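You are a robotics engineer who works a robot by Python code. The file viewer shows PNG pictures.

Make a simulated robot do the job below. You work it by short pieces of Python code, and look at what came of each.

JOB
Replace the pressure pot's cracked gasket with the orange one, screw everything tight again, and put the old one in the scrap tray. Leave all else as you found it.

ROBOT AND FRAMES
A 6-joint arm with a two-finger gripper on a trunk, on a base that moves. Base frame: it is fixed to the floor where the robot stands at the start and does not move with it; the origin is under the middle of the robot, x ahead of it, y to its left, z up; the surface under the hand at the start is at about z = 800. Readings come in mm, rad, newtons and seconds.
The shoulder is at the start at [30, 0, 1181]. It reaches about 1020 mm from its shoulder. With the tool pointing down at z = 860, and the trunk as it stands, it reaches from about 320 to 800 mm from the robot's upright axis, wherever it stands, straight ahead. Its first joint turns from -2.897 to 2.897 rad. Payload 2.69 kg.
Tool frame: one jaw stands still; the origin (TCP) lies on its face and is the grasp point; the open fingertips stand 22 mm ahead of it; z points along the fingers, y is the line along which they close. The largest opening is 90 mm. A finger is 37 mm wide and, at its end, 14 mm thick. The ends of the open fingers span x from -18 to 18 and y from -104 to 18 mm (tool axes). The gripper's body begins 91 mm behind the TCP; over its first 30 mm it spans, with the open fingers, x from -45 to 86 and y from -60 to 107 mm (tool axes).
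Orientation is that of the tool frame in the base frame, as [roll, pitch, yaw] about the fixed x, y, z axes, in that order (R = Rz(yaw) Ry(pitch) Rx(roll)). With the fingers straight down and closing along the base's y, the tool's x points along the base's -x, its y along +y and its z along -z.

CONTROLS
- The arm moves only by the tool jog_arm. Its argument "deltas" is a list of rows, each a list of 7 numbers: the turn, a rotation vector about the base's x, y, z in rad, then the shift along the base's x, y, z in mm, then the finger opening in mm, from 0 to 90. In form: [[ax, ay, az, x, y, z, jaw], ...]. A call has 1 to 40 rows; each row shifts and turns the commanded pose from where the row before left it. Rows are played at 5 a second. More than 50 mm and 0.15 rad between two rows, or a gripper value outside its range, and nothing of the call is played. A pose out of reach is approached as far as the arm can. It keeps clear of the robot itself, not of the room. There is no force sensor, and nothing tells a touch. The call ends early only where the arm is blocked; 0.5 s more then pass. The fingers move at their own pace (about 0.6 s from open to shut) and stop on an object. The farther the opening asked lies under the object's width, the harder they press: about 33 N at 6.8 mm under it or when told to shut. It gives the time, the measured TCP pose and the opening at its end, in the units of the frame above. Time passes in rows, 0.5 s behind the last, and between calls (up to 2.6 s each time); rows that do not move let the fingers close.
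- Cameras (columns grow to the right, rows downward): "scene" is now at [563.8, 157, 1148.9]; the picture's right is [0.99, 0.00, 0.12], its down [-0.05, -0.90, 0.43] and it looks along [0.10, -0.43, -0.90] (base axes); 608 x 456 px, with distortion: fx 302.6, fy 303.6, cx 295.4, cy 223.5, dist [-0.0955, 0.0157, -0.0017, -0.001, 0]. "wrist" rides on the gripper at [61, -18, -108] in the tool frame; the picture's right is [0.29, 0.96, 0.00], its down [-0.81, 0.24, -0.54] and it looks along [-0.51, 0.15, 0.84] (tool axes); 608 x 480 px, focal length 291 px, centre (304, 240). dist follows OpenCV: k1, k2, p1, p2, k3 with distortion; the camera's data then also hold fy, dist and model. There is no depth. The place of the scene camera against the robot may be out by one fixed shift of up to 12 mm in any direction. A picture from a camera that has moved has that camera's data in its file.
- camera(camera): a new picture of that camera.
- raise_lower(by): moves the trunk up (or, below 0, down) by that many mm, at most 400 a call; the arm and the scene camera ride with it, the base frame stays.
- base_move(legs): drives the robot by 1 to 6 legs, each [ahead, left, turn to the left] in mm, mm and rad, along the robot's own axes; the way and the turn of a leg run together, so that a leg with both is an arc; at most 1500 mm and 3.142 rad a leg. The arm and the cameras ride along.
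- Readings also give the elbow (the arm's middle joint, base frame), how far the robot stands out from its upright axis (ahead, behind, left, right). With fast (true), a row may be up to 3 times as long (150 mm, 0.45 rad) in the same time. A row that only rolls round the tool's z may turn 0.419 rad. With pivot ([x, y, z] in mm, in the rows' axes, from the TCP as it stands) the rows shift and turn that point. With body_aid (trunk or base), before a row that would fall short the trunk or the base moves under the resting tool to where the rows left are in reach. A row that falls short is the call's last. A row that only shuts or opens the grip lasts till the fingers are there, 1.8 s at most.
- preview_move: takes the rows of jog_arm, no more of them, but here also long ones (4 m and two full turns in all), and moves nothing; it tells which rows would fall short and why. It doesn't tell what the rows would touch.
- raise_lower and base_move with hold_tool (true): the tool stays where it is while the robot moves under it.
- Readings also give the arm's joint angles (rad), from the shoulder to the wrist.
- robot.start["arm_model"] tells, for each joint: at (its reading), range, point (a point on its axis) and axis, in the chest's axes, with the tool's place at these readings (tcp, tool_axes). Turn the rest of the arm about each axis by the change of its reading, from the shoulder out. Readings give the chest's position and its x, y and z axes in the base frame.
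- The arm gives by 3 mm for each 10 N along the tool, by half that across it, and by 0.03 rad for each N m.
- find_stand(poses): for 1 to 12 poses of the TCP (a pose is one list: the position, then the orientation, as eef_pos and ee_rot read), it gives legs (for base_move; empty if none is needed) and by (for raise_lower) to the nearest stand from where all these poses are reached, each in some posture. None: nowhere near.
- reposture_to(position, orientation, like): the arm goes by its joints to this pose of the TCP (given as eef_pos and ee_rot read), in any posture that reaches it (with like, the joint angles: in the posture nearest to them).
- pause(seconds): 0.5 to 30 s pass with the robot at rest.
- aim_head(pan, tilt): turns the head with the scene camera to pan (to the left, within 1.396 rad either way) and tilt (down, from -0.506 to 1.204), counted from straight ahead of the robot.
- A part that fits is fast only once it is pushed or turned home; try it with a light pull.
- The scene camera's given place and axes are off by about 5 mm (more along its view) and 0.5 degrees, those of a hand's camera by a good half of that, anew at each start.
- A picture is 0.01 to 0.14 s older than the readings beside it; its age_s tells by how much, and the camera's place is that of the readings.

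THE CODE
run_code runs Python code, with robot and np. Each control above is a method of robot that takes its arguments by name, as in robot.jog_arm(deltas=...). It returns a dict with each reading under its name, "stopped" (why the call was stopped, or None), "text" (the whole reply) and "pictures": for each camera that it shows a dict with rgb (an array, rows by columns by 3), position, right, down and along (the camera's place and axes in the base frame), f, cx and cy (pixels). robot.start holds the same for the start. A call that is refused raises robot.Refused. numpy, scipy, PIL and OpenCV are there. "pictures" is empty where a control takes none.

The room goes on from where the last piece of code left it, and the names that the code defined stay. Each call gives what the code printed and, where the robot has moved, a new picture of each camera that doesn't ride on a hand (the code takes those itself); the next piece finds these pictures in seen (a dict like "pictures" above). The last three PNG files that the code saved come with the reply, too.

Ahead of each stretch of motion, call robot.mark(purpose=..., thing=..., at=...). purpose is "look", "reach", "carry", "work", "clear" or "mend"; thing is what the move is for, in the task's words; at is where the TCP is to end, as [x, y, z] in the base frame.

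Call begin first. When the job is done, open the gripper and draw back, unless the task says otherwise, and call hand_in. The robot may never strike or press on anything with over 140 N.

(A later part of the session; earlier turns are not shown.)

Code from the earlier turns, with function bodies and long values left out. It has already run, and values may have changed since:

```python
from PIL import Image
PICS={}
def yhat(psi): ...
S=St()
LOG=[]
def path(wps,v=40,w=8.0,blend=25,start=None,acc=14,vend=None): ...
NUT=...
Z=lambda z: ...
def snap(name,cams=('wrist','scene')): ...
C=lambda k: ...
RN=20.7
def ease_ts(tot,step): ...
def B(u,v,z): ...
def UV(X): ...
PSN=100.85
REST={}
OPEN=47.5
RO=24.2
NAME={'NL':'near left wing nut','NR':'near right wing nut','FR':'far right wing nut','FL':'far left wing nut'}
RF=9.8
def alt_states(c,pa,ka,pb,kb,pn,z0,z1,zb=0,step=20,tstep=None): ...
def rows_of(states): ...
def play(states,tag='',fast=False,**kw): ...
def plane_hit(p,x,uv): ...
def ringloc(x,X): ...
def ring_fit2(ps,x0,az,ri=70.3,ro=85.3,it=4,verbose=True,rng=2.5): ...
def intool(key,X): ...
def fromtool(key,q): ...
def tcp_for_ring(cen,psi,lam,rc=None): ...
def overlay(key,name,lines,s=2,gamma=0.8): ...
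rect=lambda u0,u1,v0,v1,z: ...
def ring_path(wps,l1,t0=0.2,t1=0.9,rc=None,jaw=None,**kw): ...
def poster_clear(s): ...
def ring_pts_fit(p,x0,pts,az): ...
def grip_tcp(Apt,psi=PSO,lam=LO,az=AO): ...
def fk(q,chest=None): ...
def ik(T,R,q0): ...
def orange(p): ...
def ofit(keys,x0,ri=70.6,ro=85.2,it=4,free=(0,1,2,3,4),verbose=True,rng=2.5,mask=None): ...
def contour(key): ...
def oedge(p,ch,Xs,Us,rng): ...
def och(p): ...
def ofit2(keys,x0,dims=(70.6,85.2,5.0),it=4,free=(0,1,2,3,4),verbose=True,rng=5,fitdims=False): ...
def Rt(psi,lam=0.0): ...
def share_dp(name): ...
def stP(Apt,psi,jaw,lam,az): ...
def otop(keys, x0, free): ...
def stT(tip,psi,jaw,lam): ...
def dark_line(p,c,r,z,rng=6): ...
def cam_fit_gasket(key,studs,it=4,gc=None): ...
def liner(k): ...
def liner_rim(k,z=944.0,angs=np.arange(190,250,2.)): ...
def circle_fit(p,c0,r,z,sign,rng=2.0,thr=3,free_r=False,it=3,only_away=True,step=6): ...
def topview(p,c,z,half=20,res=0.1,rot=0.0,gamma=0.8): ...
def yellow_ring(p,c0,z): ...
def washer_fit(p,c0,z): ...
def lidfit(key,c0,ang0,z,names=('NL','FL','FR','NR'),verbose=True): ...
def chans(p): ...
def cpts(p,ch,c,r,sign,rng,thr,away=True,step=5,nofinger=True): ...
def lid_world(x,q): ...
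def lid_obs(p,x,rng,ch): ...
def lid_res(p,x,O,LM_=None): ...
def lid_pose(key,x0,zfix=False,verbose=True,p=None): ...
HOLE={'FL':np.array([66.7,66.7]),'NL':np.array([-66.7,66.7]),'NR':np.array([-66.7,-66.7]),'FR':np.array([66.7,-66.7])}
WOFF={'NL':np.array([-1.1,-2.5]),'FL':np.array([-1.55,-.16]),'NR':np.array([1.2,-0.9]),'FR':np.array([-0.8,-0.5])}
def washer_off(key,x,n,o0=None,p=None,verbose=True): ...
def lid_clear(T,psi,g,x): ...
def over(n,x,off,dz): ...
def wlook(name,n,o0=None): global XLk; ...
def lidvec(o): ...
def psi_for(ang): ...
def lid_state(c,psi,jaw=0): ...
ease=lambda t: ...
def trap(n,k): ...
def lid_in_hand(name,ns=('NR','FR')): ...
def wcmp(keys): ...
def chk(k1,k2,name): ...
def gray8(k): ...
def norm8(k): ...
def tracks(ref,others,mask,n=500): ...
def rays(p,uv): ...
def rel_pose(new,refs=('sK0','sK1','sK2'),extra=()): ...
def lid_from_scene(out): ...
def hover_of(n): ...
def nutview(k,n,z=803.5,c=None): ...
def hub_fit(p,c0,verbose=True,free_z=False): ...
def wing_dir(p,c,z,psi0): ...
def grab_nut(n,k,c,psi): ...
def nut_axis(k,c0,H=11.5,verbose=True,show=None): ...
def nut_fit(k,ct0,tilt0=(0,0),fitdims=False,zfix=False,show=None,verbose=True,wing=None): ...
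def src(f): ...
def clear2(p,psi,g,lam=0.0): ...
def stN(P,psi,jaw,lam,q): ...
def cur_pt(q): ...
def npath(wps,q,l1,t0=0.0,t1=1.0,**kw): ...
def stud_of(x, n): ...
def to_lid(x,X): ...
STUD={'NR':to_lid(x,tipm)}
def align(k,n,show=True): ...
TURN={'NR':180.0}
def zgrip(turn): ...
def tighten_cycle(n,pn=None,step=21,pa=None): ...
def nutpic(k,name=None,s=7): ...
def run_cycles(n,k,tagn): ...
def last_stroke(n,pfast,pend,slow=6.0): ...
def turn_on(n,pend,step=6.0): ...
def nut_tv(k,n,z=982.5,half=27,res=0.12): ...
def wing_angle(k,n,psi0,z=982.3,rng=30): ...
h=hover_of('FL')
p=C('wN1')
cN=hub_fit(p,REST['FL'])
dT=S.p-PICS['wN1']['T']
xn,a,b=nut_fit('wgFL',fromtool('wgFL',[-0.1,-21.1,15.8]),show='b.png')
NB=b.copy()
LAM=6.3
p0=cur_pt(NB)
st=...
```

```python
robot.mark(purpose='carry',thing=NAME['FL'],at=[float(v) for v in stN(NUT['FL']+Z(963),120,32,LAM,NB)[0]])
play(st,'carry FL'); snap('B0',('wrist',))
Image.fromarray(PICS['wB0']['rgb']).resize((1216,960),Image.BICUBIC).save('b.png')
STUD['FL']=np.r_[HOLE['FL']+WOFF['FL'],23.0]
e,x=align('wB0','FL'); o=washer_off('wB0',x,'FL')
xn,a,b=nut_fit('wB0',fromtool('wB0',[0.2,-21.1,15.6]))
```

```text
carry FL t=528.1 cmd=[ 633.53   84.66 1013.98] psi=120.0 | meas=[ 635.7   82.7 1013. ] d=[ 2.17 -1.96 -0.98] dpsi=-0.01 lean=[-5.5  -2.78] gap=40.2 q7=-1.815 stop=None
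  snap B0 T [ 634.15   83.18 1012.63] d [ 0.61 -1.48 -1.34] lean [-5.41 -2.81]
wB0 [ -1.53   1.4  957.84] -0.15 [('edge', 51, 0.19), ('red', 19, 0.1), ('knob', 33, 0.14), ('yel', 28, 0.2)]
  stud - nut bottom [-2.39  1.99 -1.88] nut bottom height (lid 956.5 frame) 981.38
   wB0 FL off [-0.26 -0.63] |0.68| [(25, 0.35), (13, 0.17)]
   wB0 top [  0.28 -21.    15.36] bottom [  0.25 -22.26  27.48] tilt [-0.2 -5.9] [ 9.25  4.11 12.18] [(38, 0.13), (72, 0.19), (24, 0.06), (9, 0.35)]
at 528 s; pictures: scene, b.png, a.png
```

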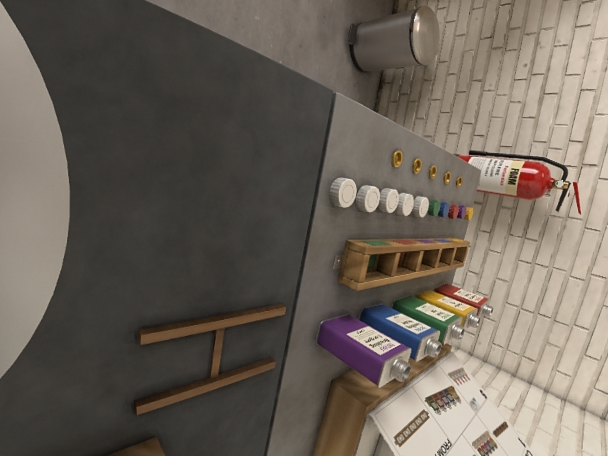

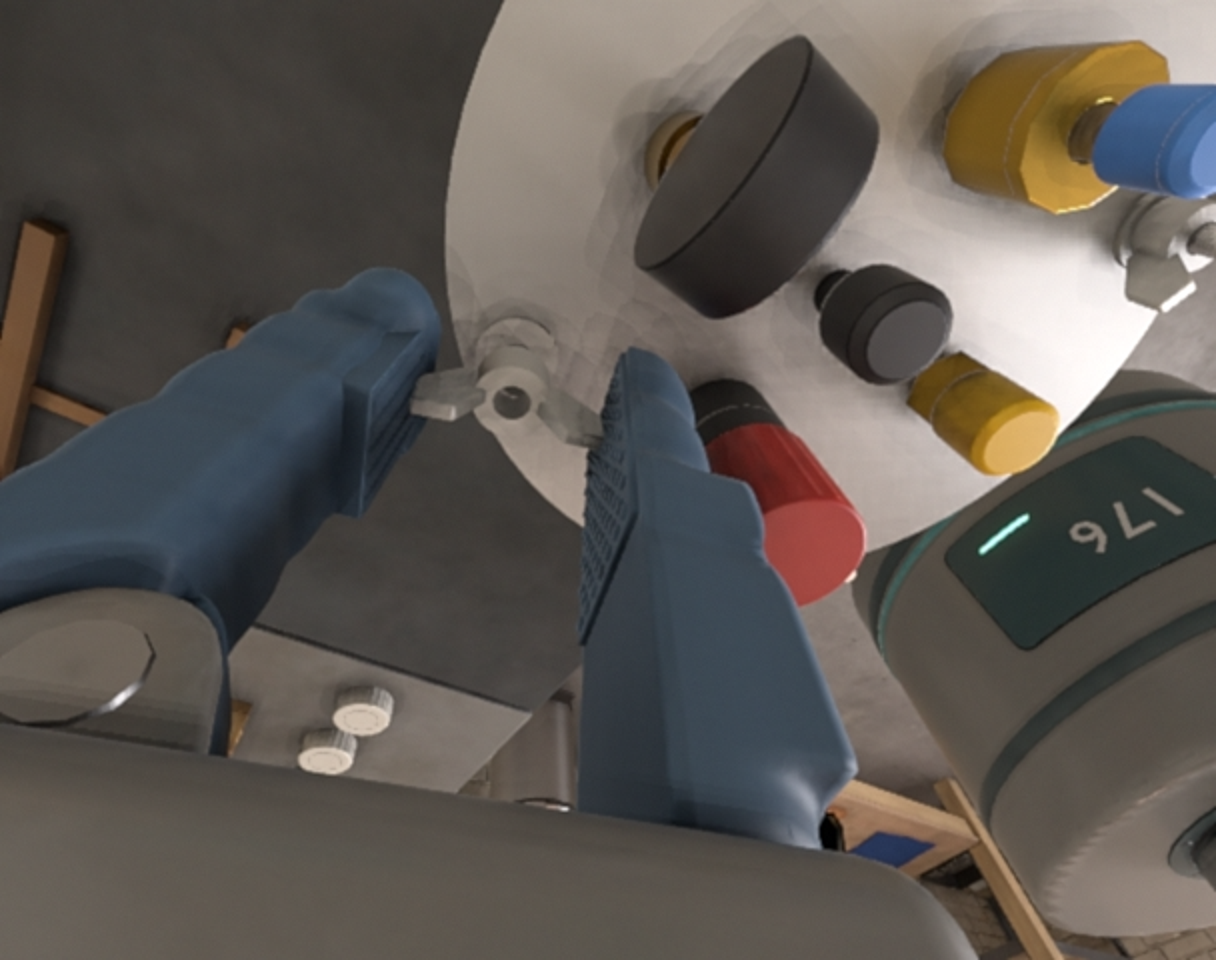

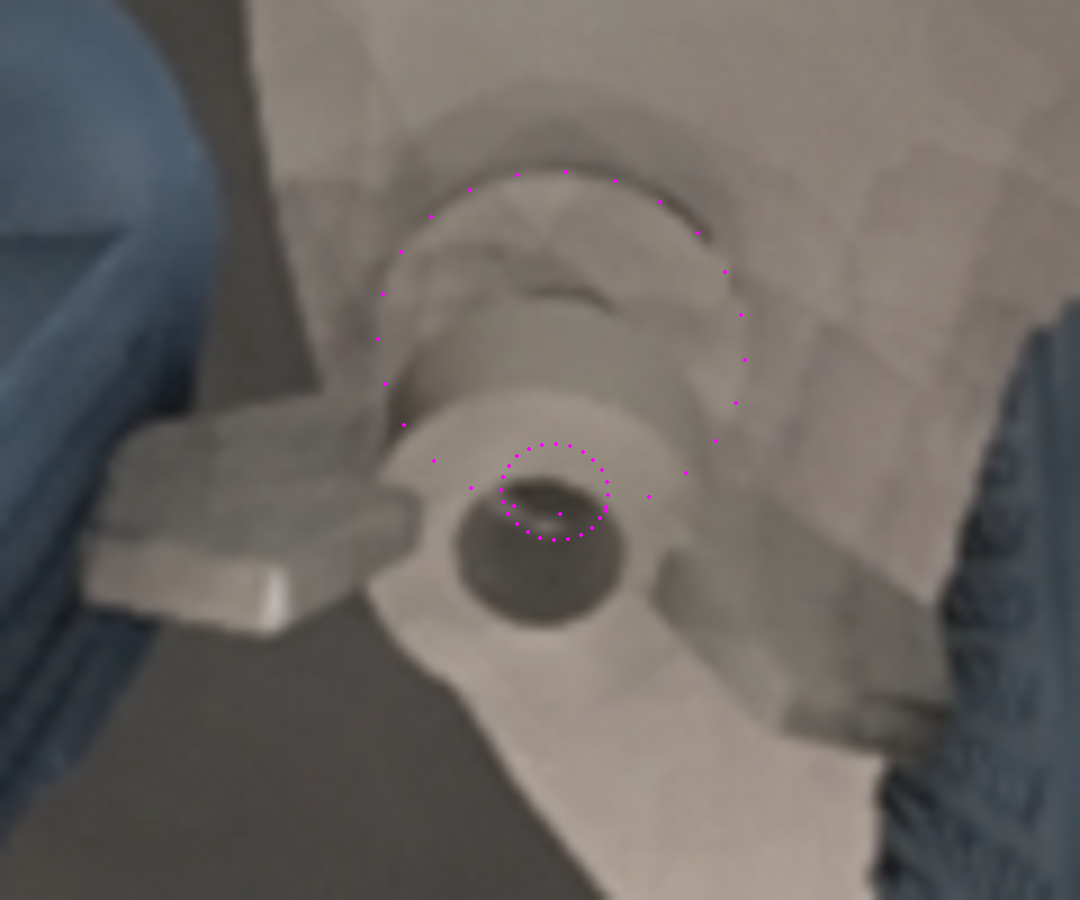

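```python
q=cur_pt(NB); d=np.array([-2.4,1.9,0])
st=[stN(q+d*w-Z(z),120,32,LAM,NB) for w,z in ((0.6,0),(1,0),(1,0.6),(1,2.2),(1,4.2),(1,6.2))]
play(st,'onto stud'); snap('B1',('wrist',))
e,x=align('wB1','FL')
xn,a,b=nut_fit('wB1',fromtool('wB1',[0.2,-21.1,15.6]))
```

```text
onto stud t=529.5 cmd=[ 631.13   86.56 1007.78] psi=120.0 | meas=[ 632.4   85.7 1008.9] d=[ 1.27 -0.86  1.12] dpsi=-0.01 lean=[-5.57 -2.88] gap=40.2 q7=-1.81 stop=None
  snap B1 T [ 633.53   85.29 1007.6 ] d [ 2.39 -1.27 -0.18] lean [-5.47 -2.81]
wB1 [  0.16   0.59 957.89] -0.11 [('edge', 40, 0.15), ('red', 20, 0.14), ('knob', 32, 0.1), ('yel', 30, 0.25)]
  stud - nut bottom [ 0.02 -0.56  3.21] nut bottom height (lid 956.5 frame) 976.29
   wB1 top [  2.56 -20.94  10.77] bottom [  3.7  -21.72  22.87] tilt [ 5.4 -3.7] [ 9.25  4.11 12.18] [(37, 0.14), (72, 0.1), (21, 0.34), (9, 0.03)]
at 530 s; pictures: scene, a.png
```

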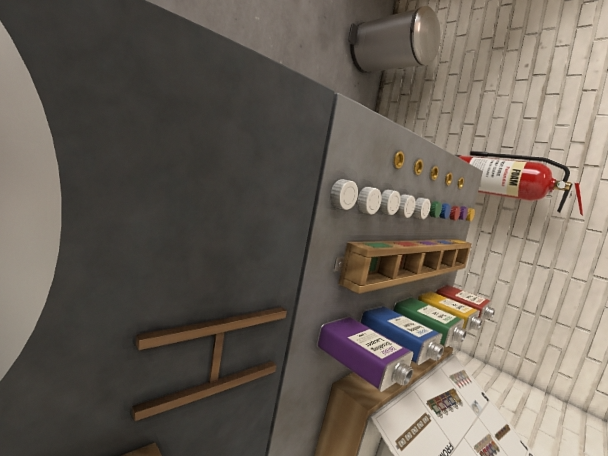

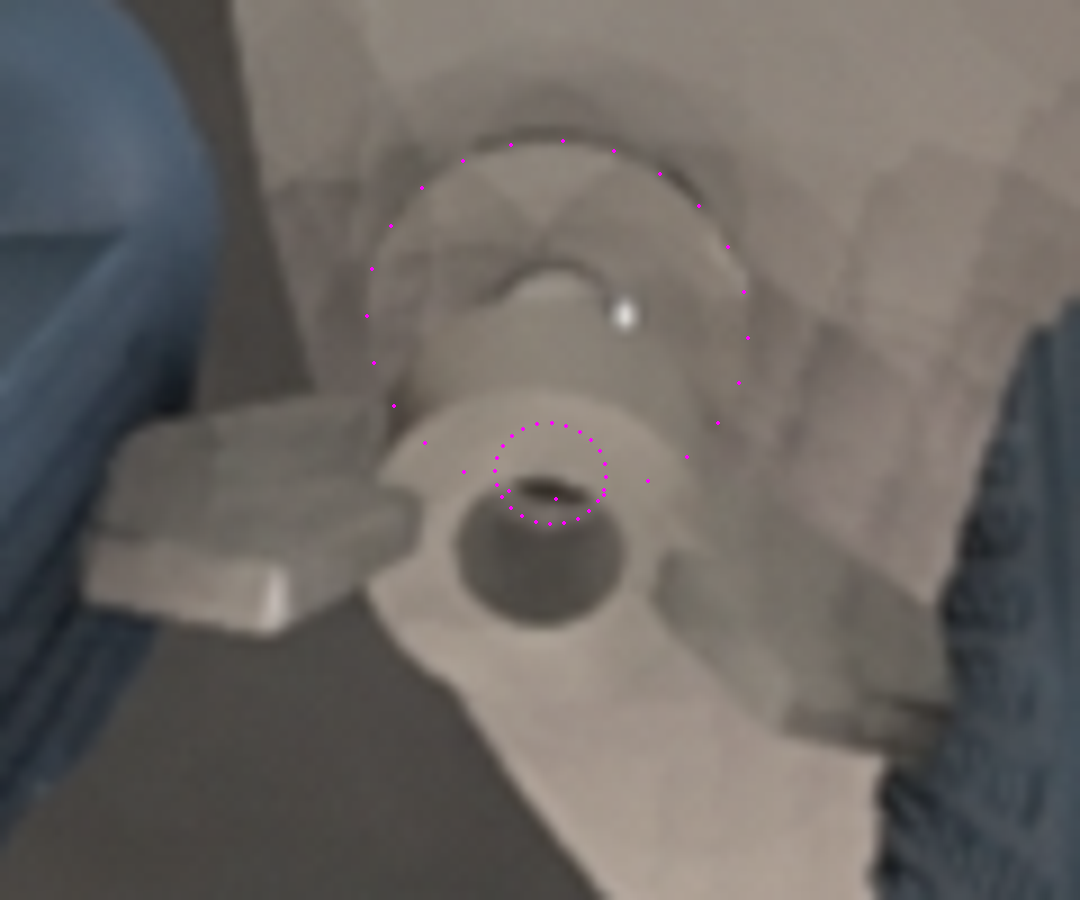

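```python
q=cur_pt(NB); d=np.array([0.2,-0.6,0])
st=[stN(q+d*w-Z(z),120,32,LAM,NB) for w,z in ((1,1.5),(1,4),(1,7))]
play(st,'down stud'); snap('B2',('wrist',))
e,x=align('wB2','FL')
```

```text
down stud t=530.4 cmd=[ 631.33   85.96 1000.78] psi=120.0 | meas=[ 633.2   84.6 1001.5] d=[ 1.87 -1.36  0.72] dpsi=-0.02 lean=[-5.47 -2.83] gap=40.2 q7=-1.81 stop=None
  snap B2 T [ 633.09   84.32 1000.38] d [ 1.76 -1.63 -0.4 ] lean [-5.43 -2.78]
wB2 [ -0.46   0.19 957.58] -0.1 [('edge', 38, 0.12), ('red', 21, 0.19), ('knob', 32, 0.11), ('yel', 29, 0.33)]
  stud - nut bottom [-0.11 -0.12 10.11] nut bottom height (lid 956.5 frame) 969.39
at 530 s; pictures: scene, a.png
```

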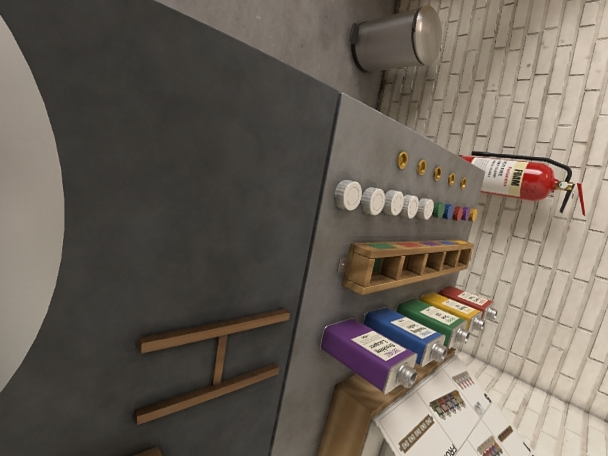

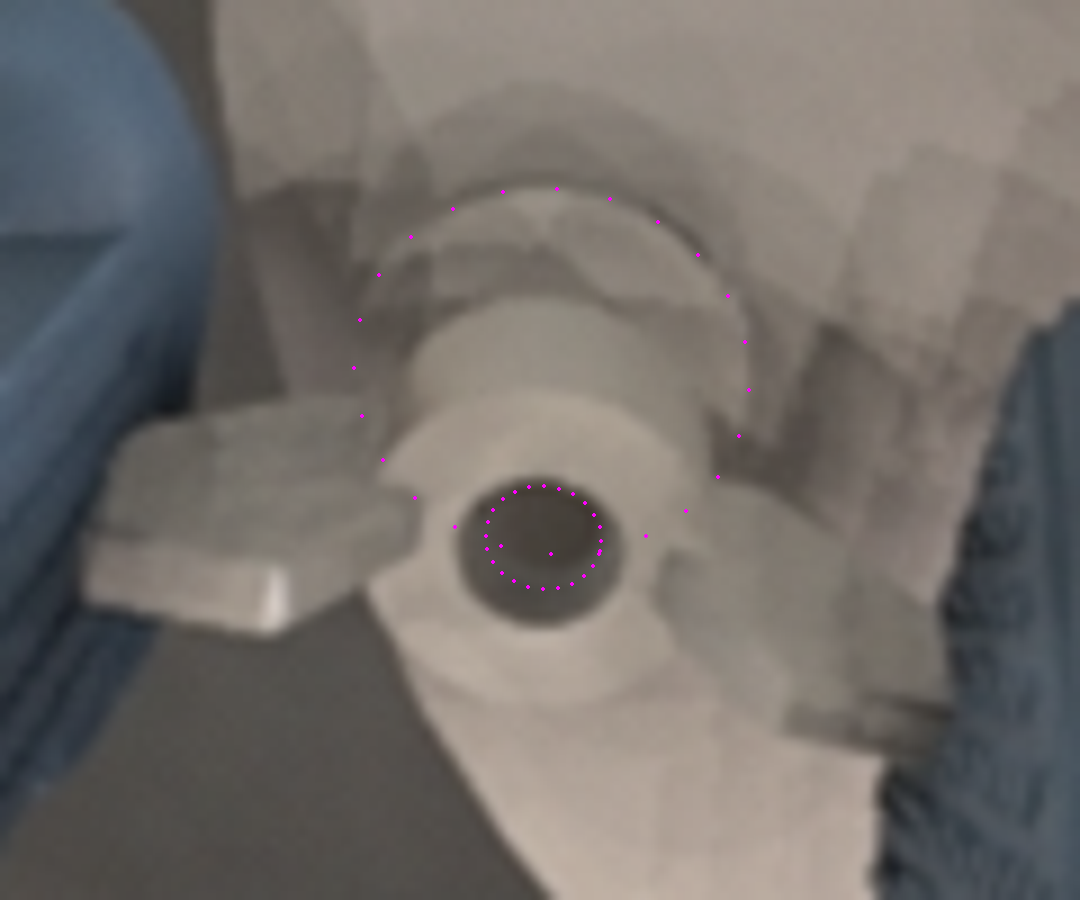

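```python
cF=NUT['FL']+np.array([-0.6,0.3,0])
def fl_fork(pa,pn,z0,z1,pb=None,tstep=20):
    """from the tip grip at pa: open, swing to the fork, push to pn"""
    pb=pa+69 if pb is None else pb
    st=[(s[0],s[1],s[2],0.0) for s in alt_states(cF,pa,'tip',pb,'fork',pn,z0,z1,step=20,tstep=tstep)]
    ws=((1,-1.4),(0.8,-0.6),(0.45,0),(0.1,0)) if abs(S.lam)>0.1 else ((1,0),(0.5,0))
    for i,(w,dr) in enumerate(ws):
        s=st[i]; st[i]=(s[0]+yhat(s[1])*dr+Z((S.p[2]-z0)*w),s[1],s[2],S.lam*w)
    return st
def fl_tip(pa,pb,pn,z0,z1):
    """from the fork at pa: open while swinging to pb, grip the tips, turn to pn"""
    out=[]
    for t in ease_ts(pb-pa,19):
        a=pa+(pb-pa)*t; r=a-pa
        out.append((cF+yhat(a)*(np.interp(r,[0,10,28,46,64],[RF,12,17,22,RO]) if t<1 else RO-1.5)+Z(z0),a,(29 if r<12 else 42 if r<30 else OPEN),0.0))
    g=cF+yhat(pb)*RN+Z(z0); out+=[(g,pb,OPEN-5,0.0),(g,pb,32,0.0),(g,pb,32,0.0)]
    for t in ease_ts(pn-pb,20):
        a=pb+(pn-pb)*t; out.append((cF+yhat(a)*RN+Z(z0+(z1-z0)*t),a,32,0.0))
    return out
q=cur_pt(NB); print(q,cF)
st=[stN(np.r_[q[:2],z],120,32,LAM,NB) for z in (968,965,962.7,961.7)]
for t in ease_ts(74,13):
    a=120-74*t; w=min(1,1.5*t); st.append(stN(np.r_[q[:2]*(1-w)+(cF[:2]+[-0.5,0.4])*w,961.7-0.3*t],a,32,LAM,NB))
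st1=st
sv=(S.p.copy(),S.psi,S.lam); S.p,S.psi,S.lam=st[-1][0],46,LAM
st2=fl_fork(46,38,992.3,992.1); S.p,S.psi,S.lam=sv
st3=fl_tip(38,157,43,992.3,991.6)
def cl(st): 
    j=40;out=[]
    for s in st:
        g=max(s[2],40.5) if s[2]==32 else s[2]; out.append((round(s[1]),s[2],clear2(s[0],s[1],g,s[3])[0]))
    return out
print(cl(st1));print(cl(st2));print(cl(st3))
```

```text
[648.07  95.36 970.8 ] [649.67  94.36   0.  ]
[(120, 32, 14.3), (120, 32, 13.9), (120, 32, 13.6), (120, 32, 13.6), (114, 32, 13.9), (102, 32, 12.3), (89, 32, 11.4), (77, 32, 13.7), (64, 32, 17.8), (52, 32, 14.7), (46, 32, 9.9)]
[(46, 47.5, 10.3), (46, 47.5, 10.5), (55, 47.5, 15.8), (72, 47.5, 11.6), (89, 47.5, 8.6), (106, 47.5, 14.5), (115, 38, 17.1), (115, 27, 21.3), (115, 21, 21.3), (105, 21, 20.6), (86, 21, 17.6), (67, 21, 19.8), (48, 21, 10.0), (38, 21, 5.3)]
[(46, 29, 9.7), (64, 42, 18.1), (80, 47.5, 9.7), (98, 47.5, 5.0), (114, 47.5, 6.9), (132, 47.5, 4.4), (148, 47.5, 7.4), (157, 47.5, 7.0), (157, 42.5, 8.6), (157, 32, 8.6), (157, 32, 8.6), (148, 32, 10.1), (128, 32, 8.2), (110, 32, 10.3), (90, 32, 7.7), (72, 32, 12.9), (52, 32, 13.9), (43, 32, 7.0)]
at 530 s; pictures: none, as the robot has not moved
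```

```python
def fl_tip(pa,pb,pn,z0,z1):
    out=[]
    for t in ease_ts(pb-pa,19):
        a=pa+(pb-pa)*t; r=a-pa
        out.append((cF+yhat(a)*(np.interp(r,[0,10,28,60,76,94,110],[RF,12,14.5,19,21.3,23.3,RO]) if t<1 else RO-1.5)+Z(z0),a,(29 if r<12 else 42 if r<30 else OPEN),0.0))
    g=cF+yhat(pb)*RN+Z(z0); out+=[(g,pb,OPEN-5,0.0),(g,pb,32,0.0),(g,pb,32,0.0)]
    for t in ease_ts(pn-pb,20):
        a=pb+(pn-pb)*t; out.append((cF+yhat(a)*RN+Z(z0+(z1-z0)*t),a,32,0.0))
    return out
print(cl(fl_tip(38,157,43,992.3,991.6)))
robot.mark(purpose='work',thing=NAME['FL'],at=[float(v) for v in st2[-1][0]])
play(st1+st2,'FL first',fast=True); TURN['FL']=143.; snap('B3',('wrist',))
Image.fromarray(nut_tv('wB3','FL',z=986.5)).save('a.png'); nutpic('wB3','b.png')
```

```text
[(46, 29, 9.7), (64, 42, 18.8), (80, 47.5, 12.9), (98, 47.5, 9.7), (114, 47.5, 9.7), (132, 47.5, 5.3), (148, 47.5, 7.4), (157, 47.5, 7.0), (157, 42.5, 8.6), (157, 32, 8.6), (157, 32, 8.6), (148, 32, 10.1), (128, 32, 8.2), (110, 32, 10.3), (90, 32, 7.7), (72, 32, 12.9), (52, 32, 13.9), (43, 32, 7.0)]
FL first t=536.0 cmd=[643.63 102.08 992.1 ] psi=38.0 | meas=[644.5 101.6 993.2] d=[ 0.87 -0.48  1.1 ] dpsi=-0.04 lean=[-0.24 -0.07] gap=21.2 q7=-0.389 stop=None
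  snap B3 T [645.27 100.21 992.73] d [ 1.64 -1.86  0.63] lean [-0.14 -0.08]
at 536 s; pictures: scene, a.png, b.png
```

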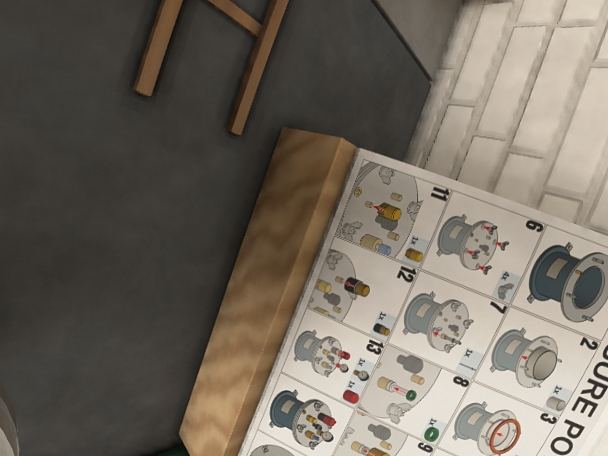

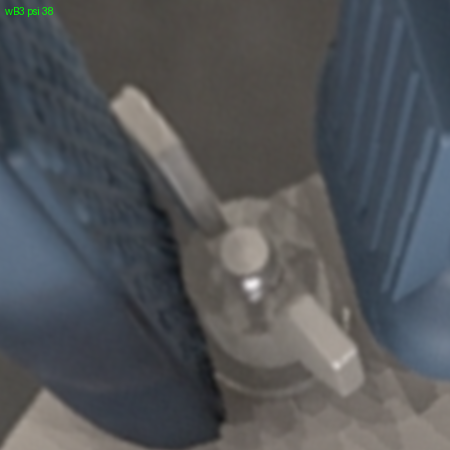

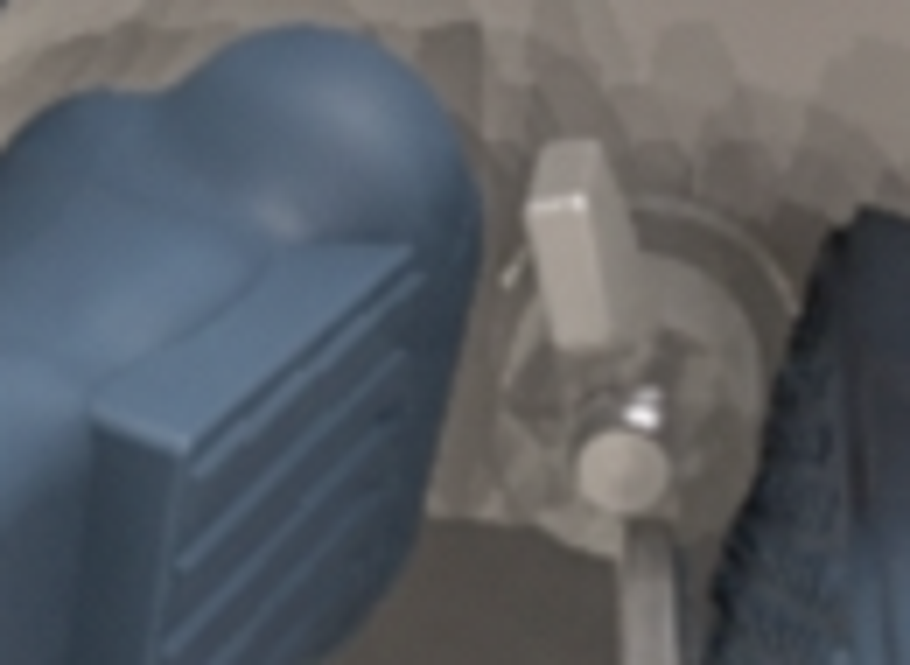

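```python
TURN['FL']=150.
def fl_pair(pb=151,pn=43,pf=38,tstep=20,pbf=None):
    t=TURN['FL']; s1=fl_tip(S.psi,pb,pn,zgrip(t),zgrip(t+pb-pn)-0.5)
    sv=(S.p.copy(),S.psi,S.lam); S.p,S.psi,S.lam=s1[-1][0],pn,0.0
    s2=fl_fork(pn,pf,zgrip(t+pb-pn),zgrip(t+180),pb=pn+74 if pbf is None else pbf,tstep=tstep); S.p,S.psi,S.lam=sv
    return s1+s2
ims=[]
for i in range(3):
    st=fl_pair(); r=play(st,'FL %d'%(TURN['FL']+180),fast=True); TURN['FL']+=180
    k='tFL%d'%TURN['FL']; snap(k,('wrist',)); ims.append(nut_tv('w'+k,'FL',z=zgrip(TURN['FL'])-5.7))
    if r['stopped'] or not(20<r['finger_gap']<22.3) or abs(LOG[-1]['mpsi']-S.psi)>1: print('CHECK'); break
Image.fromarray(np.hstack(ims)).save('a.png'); print(len(st))
```

```text
FL 330 t=542.9 cmd=[643.63 102.08 991.85] psi=38.0 | meas=[644.3 102.  993. ] d=[ 0.67 -0.08  1.15] dpsi=0.02 lean=[-0.2 -0.2] gap=20.8 q7=-0.386 stop=None
  snap tFL330 T [643.97 101.27 992.93] d [ 0.33 -0.81  1.07] lean [-0.15 -0.2 ]
FL 510 t=550.1 cmd=[643.63 102.08 991.23] psi=38.0 | meas=[644.7 100.5 993.6] d=[ 1.07 -1.58  2.37] dpsi=0.08 lean=[-0.16 -0.17] gap=21.6 q7=-0.389 stop=None
  snap tFL510 T [645.94 101.21 992.16] d [ 2.31 -0.87  0.93] lean [-0.08 -0.31]
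FL 690 t=557.3 cmd=[643.63 102.08 990.6 ] psi=38.0 | meas=[643.9 101.3 992.7] d=[ 0.27 -0.78  2.1 ] dpsi=-0.27 lean=[ 0.01 -0.02] gap=20.3 q7=-0.387 stop=None
  snap tFL690 T [643.36 100.28 992.16] d [-0.27 -1.79  1.55] lean [ 0.14 -0.04]
31
at 557 s; pictures: scene, a.png
```

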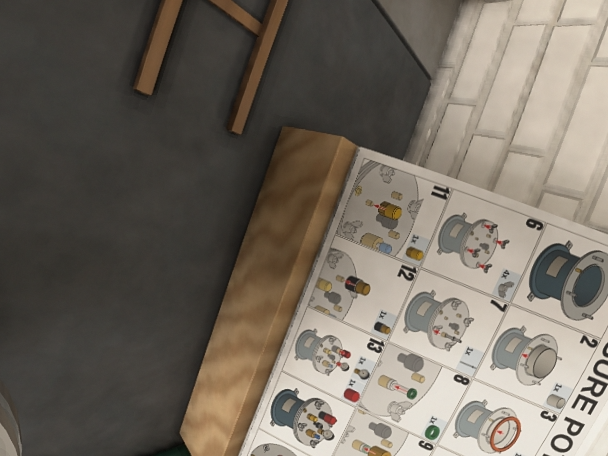

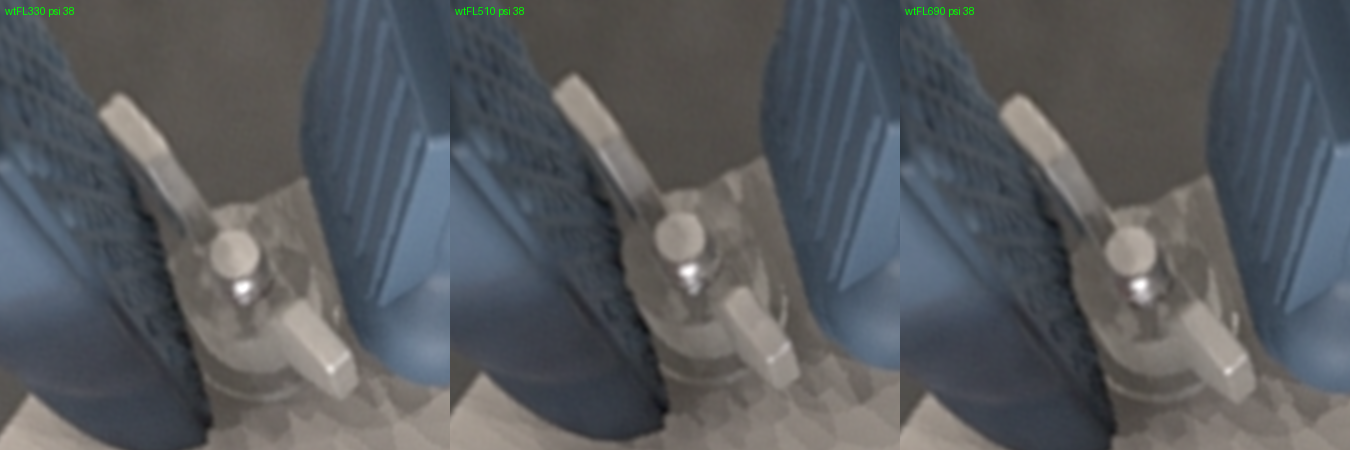

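```python
ims=[]; ok=True
for i in range(3):
    st=fl_pair(); r=play(st,'FL %d'%(TURN['FL']+180),fast=True); TURN['FL']+=180
    k='tFL%d'%TURN['FL']; snap(k,('wrist',)); ims.append(nut_tv('w'+k,'FL',z=zgrip(TURN['FL'])-5.7))
    if r['stopped'] or not(20<r['finger_gap']<22.3) or abs(LOG[-1]['mpsi']-S.psi)>1: print('CHECK'); ok=False; break
if ok:
    st=fl_pair(pf=68,tstep=14); r=play(st,'FL part',fast=True); snap('B4',('wrist',)); ims.append(nut_tv('wB4','FL'))
Image.fromarray(np.hstack(ims)).save('a.png')
```

```text
FL 870 t=564.4 cmd=[643.63 102.08 989.98] psi=38.0 | meas=[643.1 101.5 991.9] d=[-0.53 -0.58  1.92] dpsi=-0.15 lean=[ 0.21 -0.17] gap=20.3 q7=-0.384 stop=None
  snap tFL870 T [643.17 100.01 991.35] d [-0.47 -2.07  1.37] lean [ 0.18 -0.18]
FL 1050 t=571.3 cmd=[643.63 102.08 989.35] psi=38.0 | meas=[644.6 102.3 989.8] d=[0.97 0.22 0.45] dpsi=0.02 lean=[ 0.02 -0.03] gap=20.3 q7=-0.389 stop=None
  snap tFL1050 T [644.63 102.43 990.05] d [0.99 0.35 0.69] lean [ 0.11 -0.13]
FL 1230 t=578.6 cmd=[643.63 102.08 988.73] psi=38.0 | meas=[643.1 101.3 991.4] d=[-0.53 -0.78  2.67] dpsi=-0.15 lean=[-0.34 -0.22] gap=21.2 q7=-0.389 stop=None
  snap tFL1230 T [644.76 100.46 990.16] d [ 1.12 -1.62  1.43] lean [-0.1  -0.09]
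FL part t=585.7 cmd=[640.58  98.03 988.1 ] psi=68.0 | meas=[640.   96.6 991.1] d=[-0.58 -1.43  3.  ] dpsi=-0.19 lean=[-0.42 -0.33] gap=21.2 q7=-0.915 stop=None
  snap B4 T [640.95  95.8  989.3 ] d [ 0.37 -2.23  1.19] lean [-0.28 -0.25]
at 586 s; pictures: scene, a.png
```

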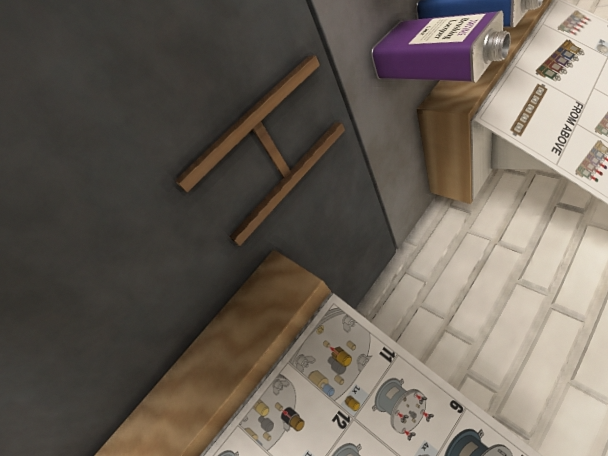

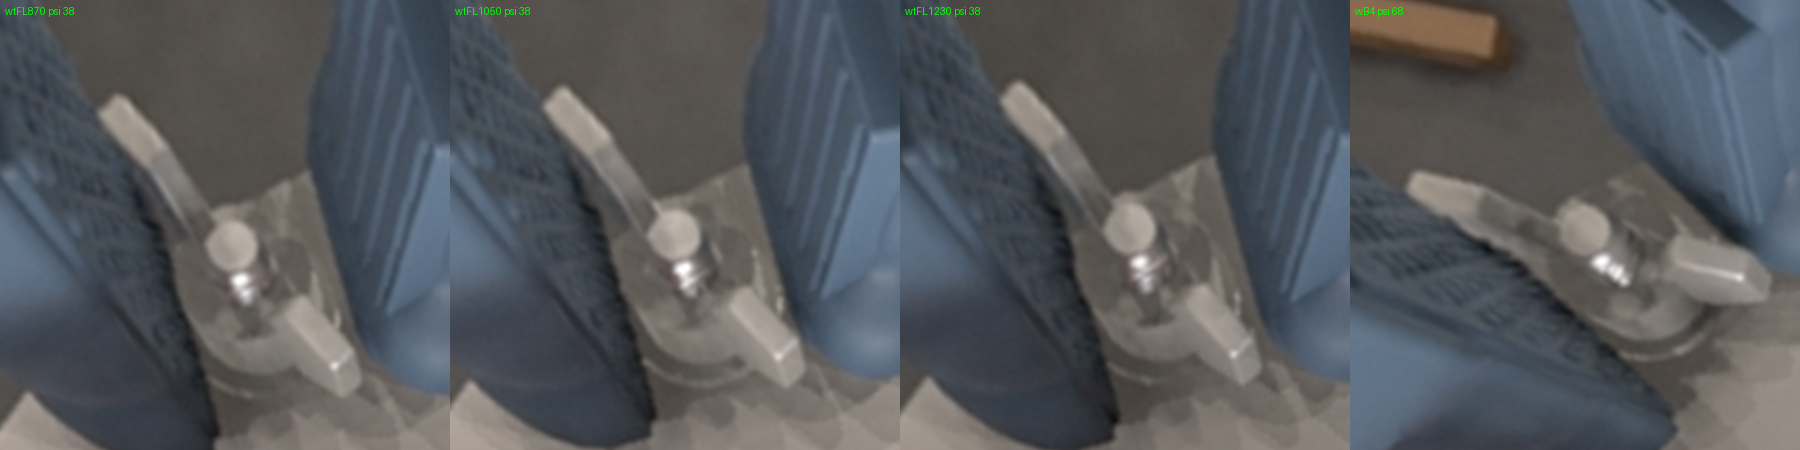

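```python
z=S.p[2]
st=[(cF+yhat(a)*RF+Z(z),a,21,0.0) for a in (60,46,38)]
s1=fl_tip(38,151,88,988.0,987.6)
sv=(S.p.copy(),S.psi,S.lam); S.p,S.psi,S.lam=s1[-1][0],88,0.0
s2=fl_fork(88,112,987.8,987.6,pb=161,tstep=8); S.p,S.psi,S.lam=sv
s2=[(s[0]+(yhat(s[1])*0.8 if s[2]==21 else 0),s[1],s[2],s[3]) for s in s2]
st=st+s1+s2; print(cl(st),len(st))
robot.mark(purpose='work',thing=NAME['FL'],at=[float(v) for v in st[-1][0]])
r=play(st,'FL last',fast=True); snap('B5',('wrist',))
Image.fromarray(nut_tv('wB5','FL')).save('a.png'); nutpic('wB5','b.png')
```

```text
[(60, 21, 18.4), (46, 21, 9.0), (38, 21, 4.8), (47, 29, 10.5), (66, 42, 17.7), (85, 47.5, 11.4), (104, 47.5, 10.4), (123, 47.5, 8.1), (142, 47.5, 6.2), (151, 47.5, 6.3), (151, 42.5, 7.6), (151, 32, 7.6), (151, 32, 7.6), (143, 32, 8.9), (127, 32, 8.4), (112, 32, 10.4), (96, 32, 7.8), (88, 32, 8.0), (88, 47.5, 7.8), (88, 47.5, 6.0), (97, 47.5, 4.5), (115, 47.5, 7.3), (134, 47.5, 8.4), (152, 47.5, 10.8), (161, 38, 11.3), (161, 27, 14.7), (161, 21, 14.0), (158, 21, 14.2), (150, 21, 14.8), (144, 21, 15.8), (136, 21, 16.8), (130, 21, 18.0), (122, 21, 19.7), (116, 21, 20.5), (112, 21, 20.5)] 35
FL last t=593.5 cmd=[639.84  90.39 987.6 ] psi=112.0 | meas=[633.5  81.8 989.4] d=[-6.34 -8.59  1.8 ] dpsi=1.77 lean=[-0.39  0.08] gap=40.4 q7=-1.745 stop=None
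  snap B5 T [633.88  80.84 988.91] d [-5.95 -9.55  1.31] lean [-0.18  0.1 ]
at 593 s; pictures: scene, a.png, b.png
```

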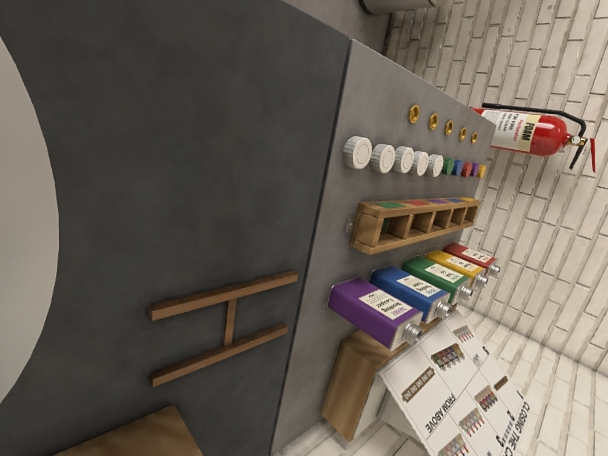

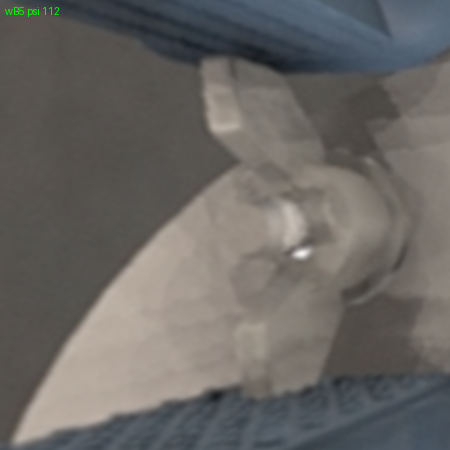

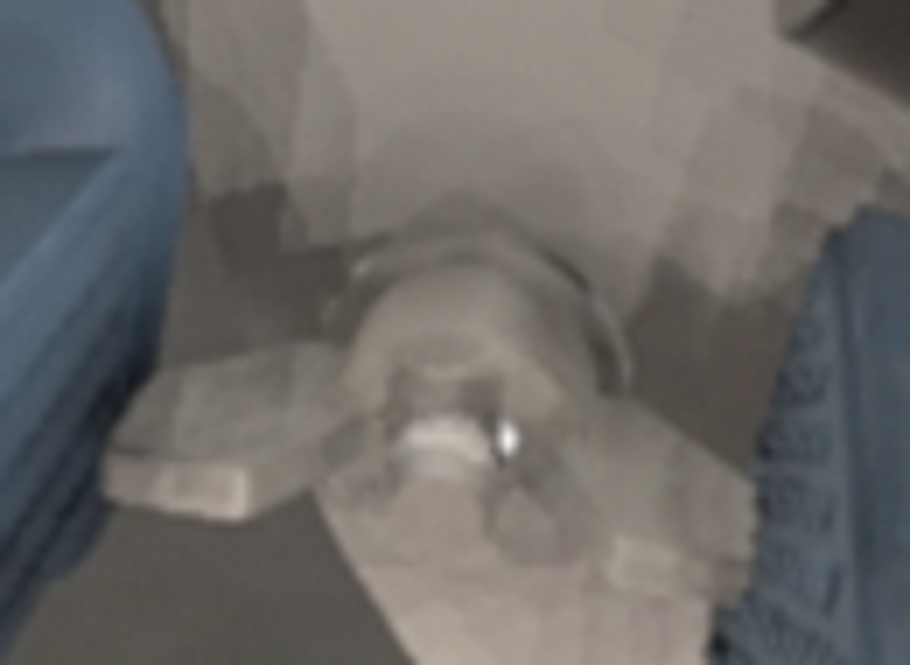

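```python
a=114.5
st=[(cF+yhat(113)*16+Z(988),113,32,0.0),(cF+yhat(a)*20.7+Z(988.3),a,36,0.0),(cF+yhat(a)*22.5+Z(988.5),a,OPEN,0.0),(cF+yhat(a)*23.7+Z(988.5),a,OPEN,0.0)]
robot.mark(purpose='mend',thing=NAME['FL'],at=[float(v) for v in st[-1][0]])
r=play(st,'FL relieve'); snap('B6',('wrist',))
Image.fromarray(np.hstack([nut_tv(k,'FL') for k in ('wB5','wB6','wpreFL','wFLg')])).save('a.png'); Image.fromarray(PICS['wB6']['rgb']).resize((1216,960),Image.BICUBIC).save('b.png')
x,O=lid_pose('wB6',np.r_[B(0.3,0.9,956.5),0.15]); nutpic('wB6','c.png',s=9)
```

```text
FL relieve t=594.5 cmd=[628.1   84.53 988.5 ] psi=114.5 | meas=[628.9  82.3 991.3] d=[ 0.8  -2.23  2.8 ] dpsi=0.24 lean=[-0.25  0.2 ] gap=47.4 q7=-1.765 stop=None
  snap B6 T [629.33  82.92 989.68] d [ 1.23 -1.61  1.18] lean [-0.2   0.03]
wB6 [ -0.5    1.5  955.91] -0.15 [('edge', 50, 0.05), ('red', 19, 0.19), ('knob', 35, 0.27), ('yel', 25, 0.23)]
at 595 s; pictures: scene, a.png, b.png, c.png
```

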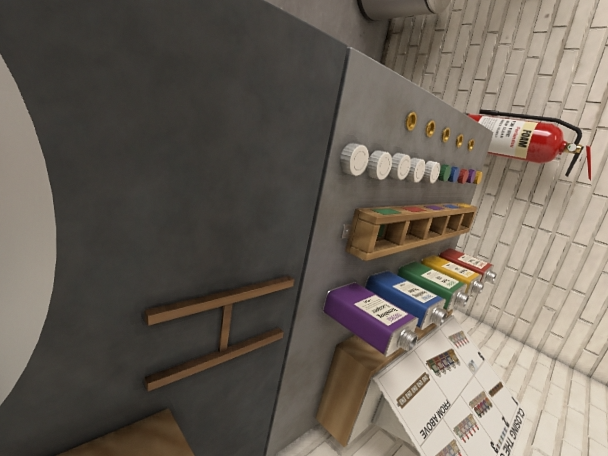

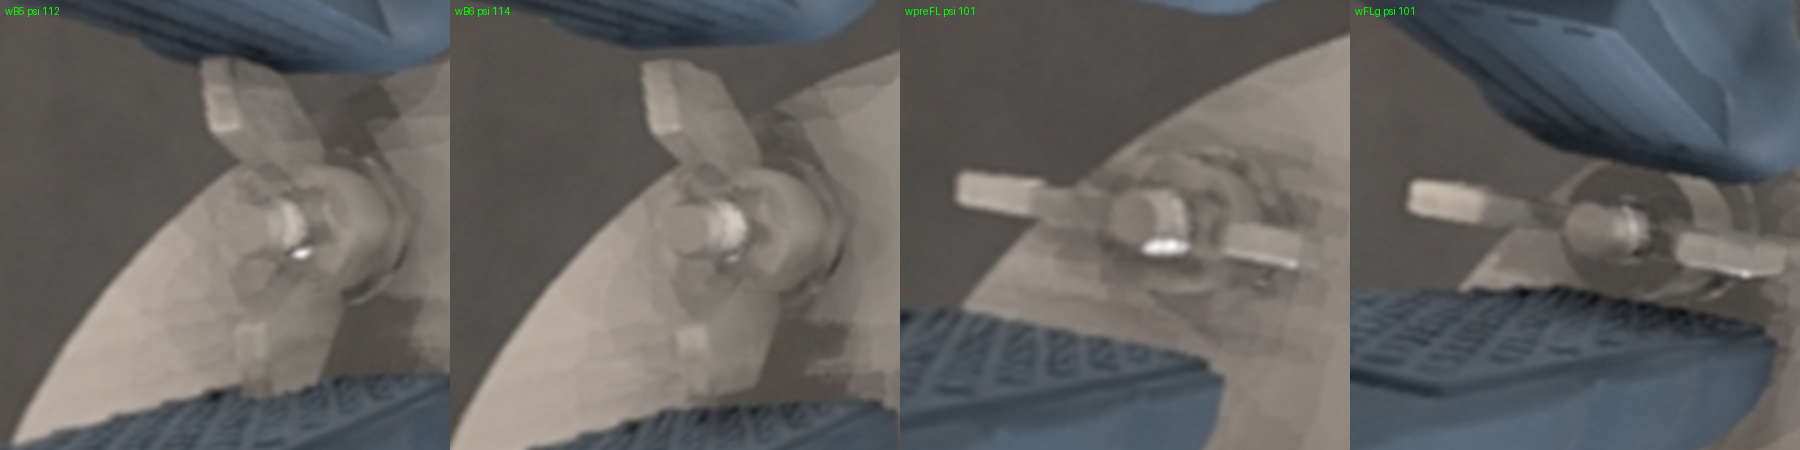

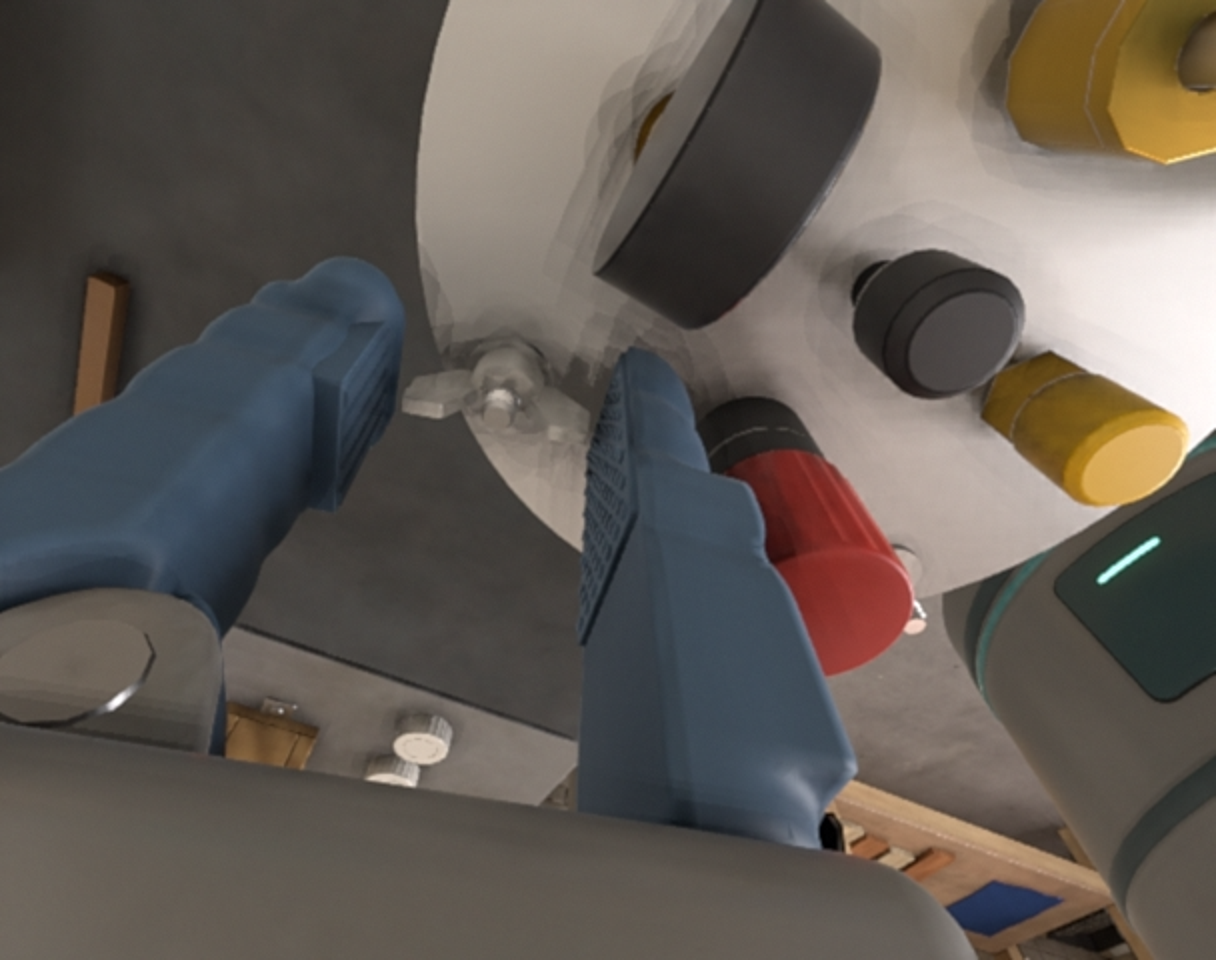

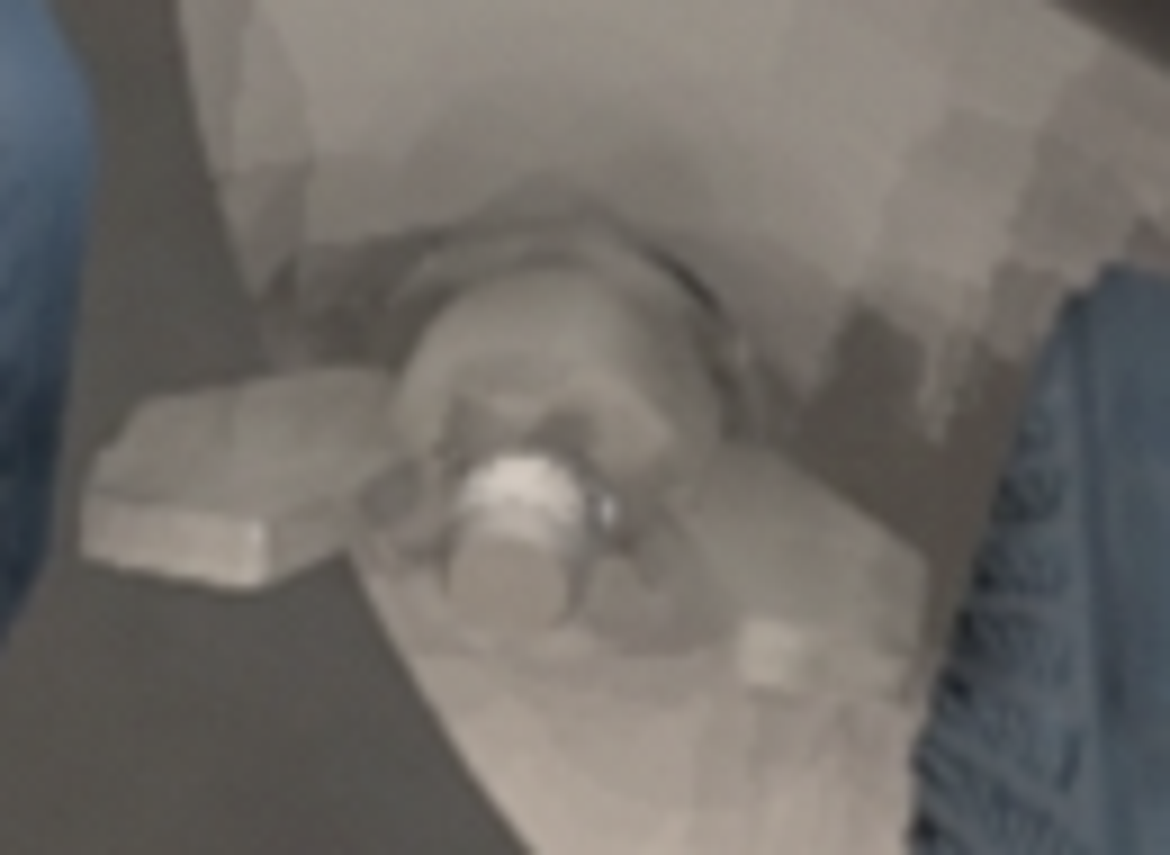

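```python
REST['NL']=np.array([558.2,-209.0,803.5]); REST['FR']=np.array([580.1,-326.8,803.5])
h=hover_of('NL'); p0=S.p.copy()
w=path([(np.r_[p0[:2],1072],113,OPEN+1,28),(B(-70,-150,1062),104,OPEN+1),(h+Z(110),PSN,OPEN+1),(h,PSN,OPEN+1,26)],v=45,blend=30)
st=[(s[0],s[1],s[2],0.0) for s in w]
for s in st: print(s[0].round(1),round(s[1],1),UV(s[0]).round(0),clear2(s[0],s[1],s[2]))
print(robot.preview_move(deltas=rows_of(st))['text'][:300])
```

```text
[ 628.1   84.5 1000. ] 114.3 [  43.   61. 1000.] (9.5, 'red')
[ 628.1   84.5 1023.5] 113.9 [  43.   61. 1023.] (13.4, 'red')
[ 627.9   83.9 1050.3] 113.4 [  43.   61. 1050.] (15.3, 'red')
[ 620.8   61.  1070.7] 112.1 [  31.   40. 1071.] (28.7, 'red')
[ 608.2   20.6 1069.2] 110.5 [  11.    2. 1069.] (23.9, 'gauge')
[ 595.6  -20.  1067.4] 108.9 [  -9.  -35. 1067.] (23.0, 'gauge')
[ 583.   -60.6 1065.7] 107.3 [ -29.  -73. 1066.] (28.3, 'blue')
[ 570.3 -101.1 1063.9] 105.7 [ -49. -110. 1064.] (37.5, 'blue')
[ 558.  -140.7 1056.6] 104.1 [ -68. -147. 1057.] (67.8, 'blue')
[ 549.2 -168.4 1026.2] 102.9 [ -82. -172. 1026.] (89.0, 'gland')
[ 541.7 -191.7  991.4] 101.8 [ -94. -194.  991.] (111.4, 'gland')
[ 536.  -209.4  957.5] 101.0 [-103. -210.  957.] (130.2, 'gland')
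[ 534.7 -213.5  929.1] 100.9 [-105. -214.  929.] (134.5, 'gland')
[ 534.7 -213.5  904.5] 100.8 [-105. -214.  905.] (134.5, 'gland')
[ 534.7 -213.5  880. ] 100.8 [-105. -214.  880.] (134.5, 'gland')
[ 534.7 -213.5  858.5] 100.8 [-105. -214.  858.] (134.5, 'gland')
[ 534.7 -213.5  848.9] 100.8 [-105. -214.  849.] (134.5, 'gland')
every row is in reach
at 595 s; pictures: scene
```

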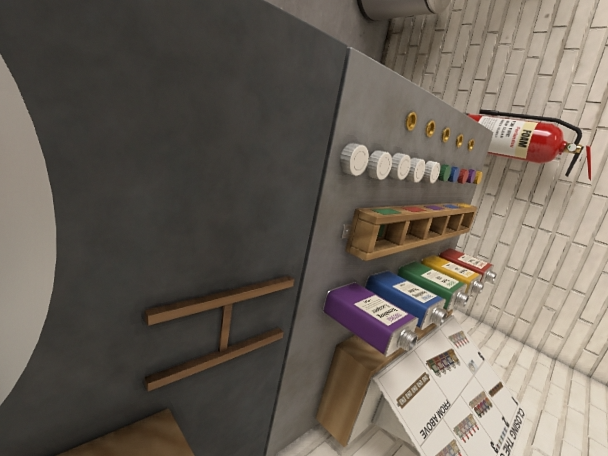

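```python
robot.mark(purpose='clear',thing=NAME['FL'],at=[float(v) for v in st[3][0]])
robot.mark(purpose='reach',thing=NAME['NL'],at=[float(v) for v in h-Z(27)])
play(st,'to NL nut'); snap('N2',('wrist',))
p=C('wN2'); cN=hub_fit(p,REST['NL']); print(wing_dir(p,cN,815.3,PSN)); nutview('wN2','NL',c=cN)
```

```text
to NL nut t=598.9 cmd=[ 534.73 -213.5   848.9 ] psi=100.8 | meas=[ 535.9 -216.7  849.8] d=[ 1.17 -3.2   0.9 ] dpsi=0.08 lean=[ 0.01 -0.23] gap=47.4 q7=-2.204 stop=None
  snap N2 T [ 535.56 -216.83  848.95] d [ 0.83 -3.33  0.05] lean [ 0.14 -0.17]
  hub [ 558.47 -210.42  803.5 ] [ -80.87 -215.14  803.5 ] r 4.11 [(36, 0.07), (14, 0.06)]
(np.float64(99.85), np.float32(50.92724))
at 599 s; pictures: scene, a.png
```

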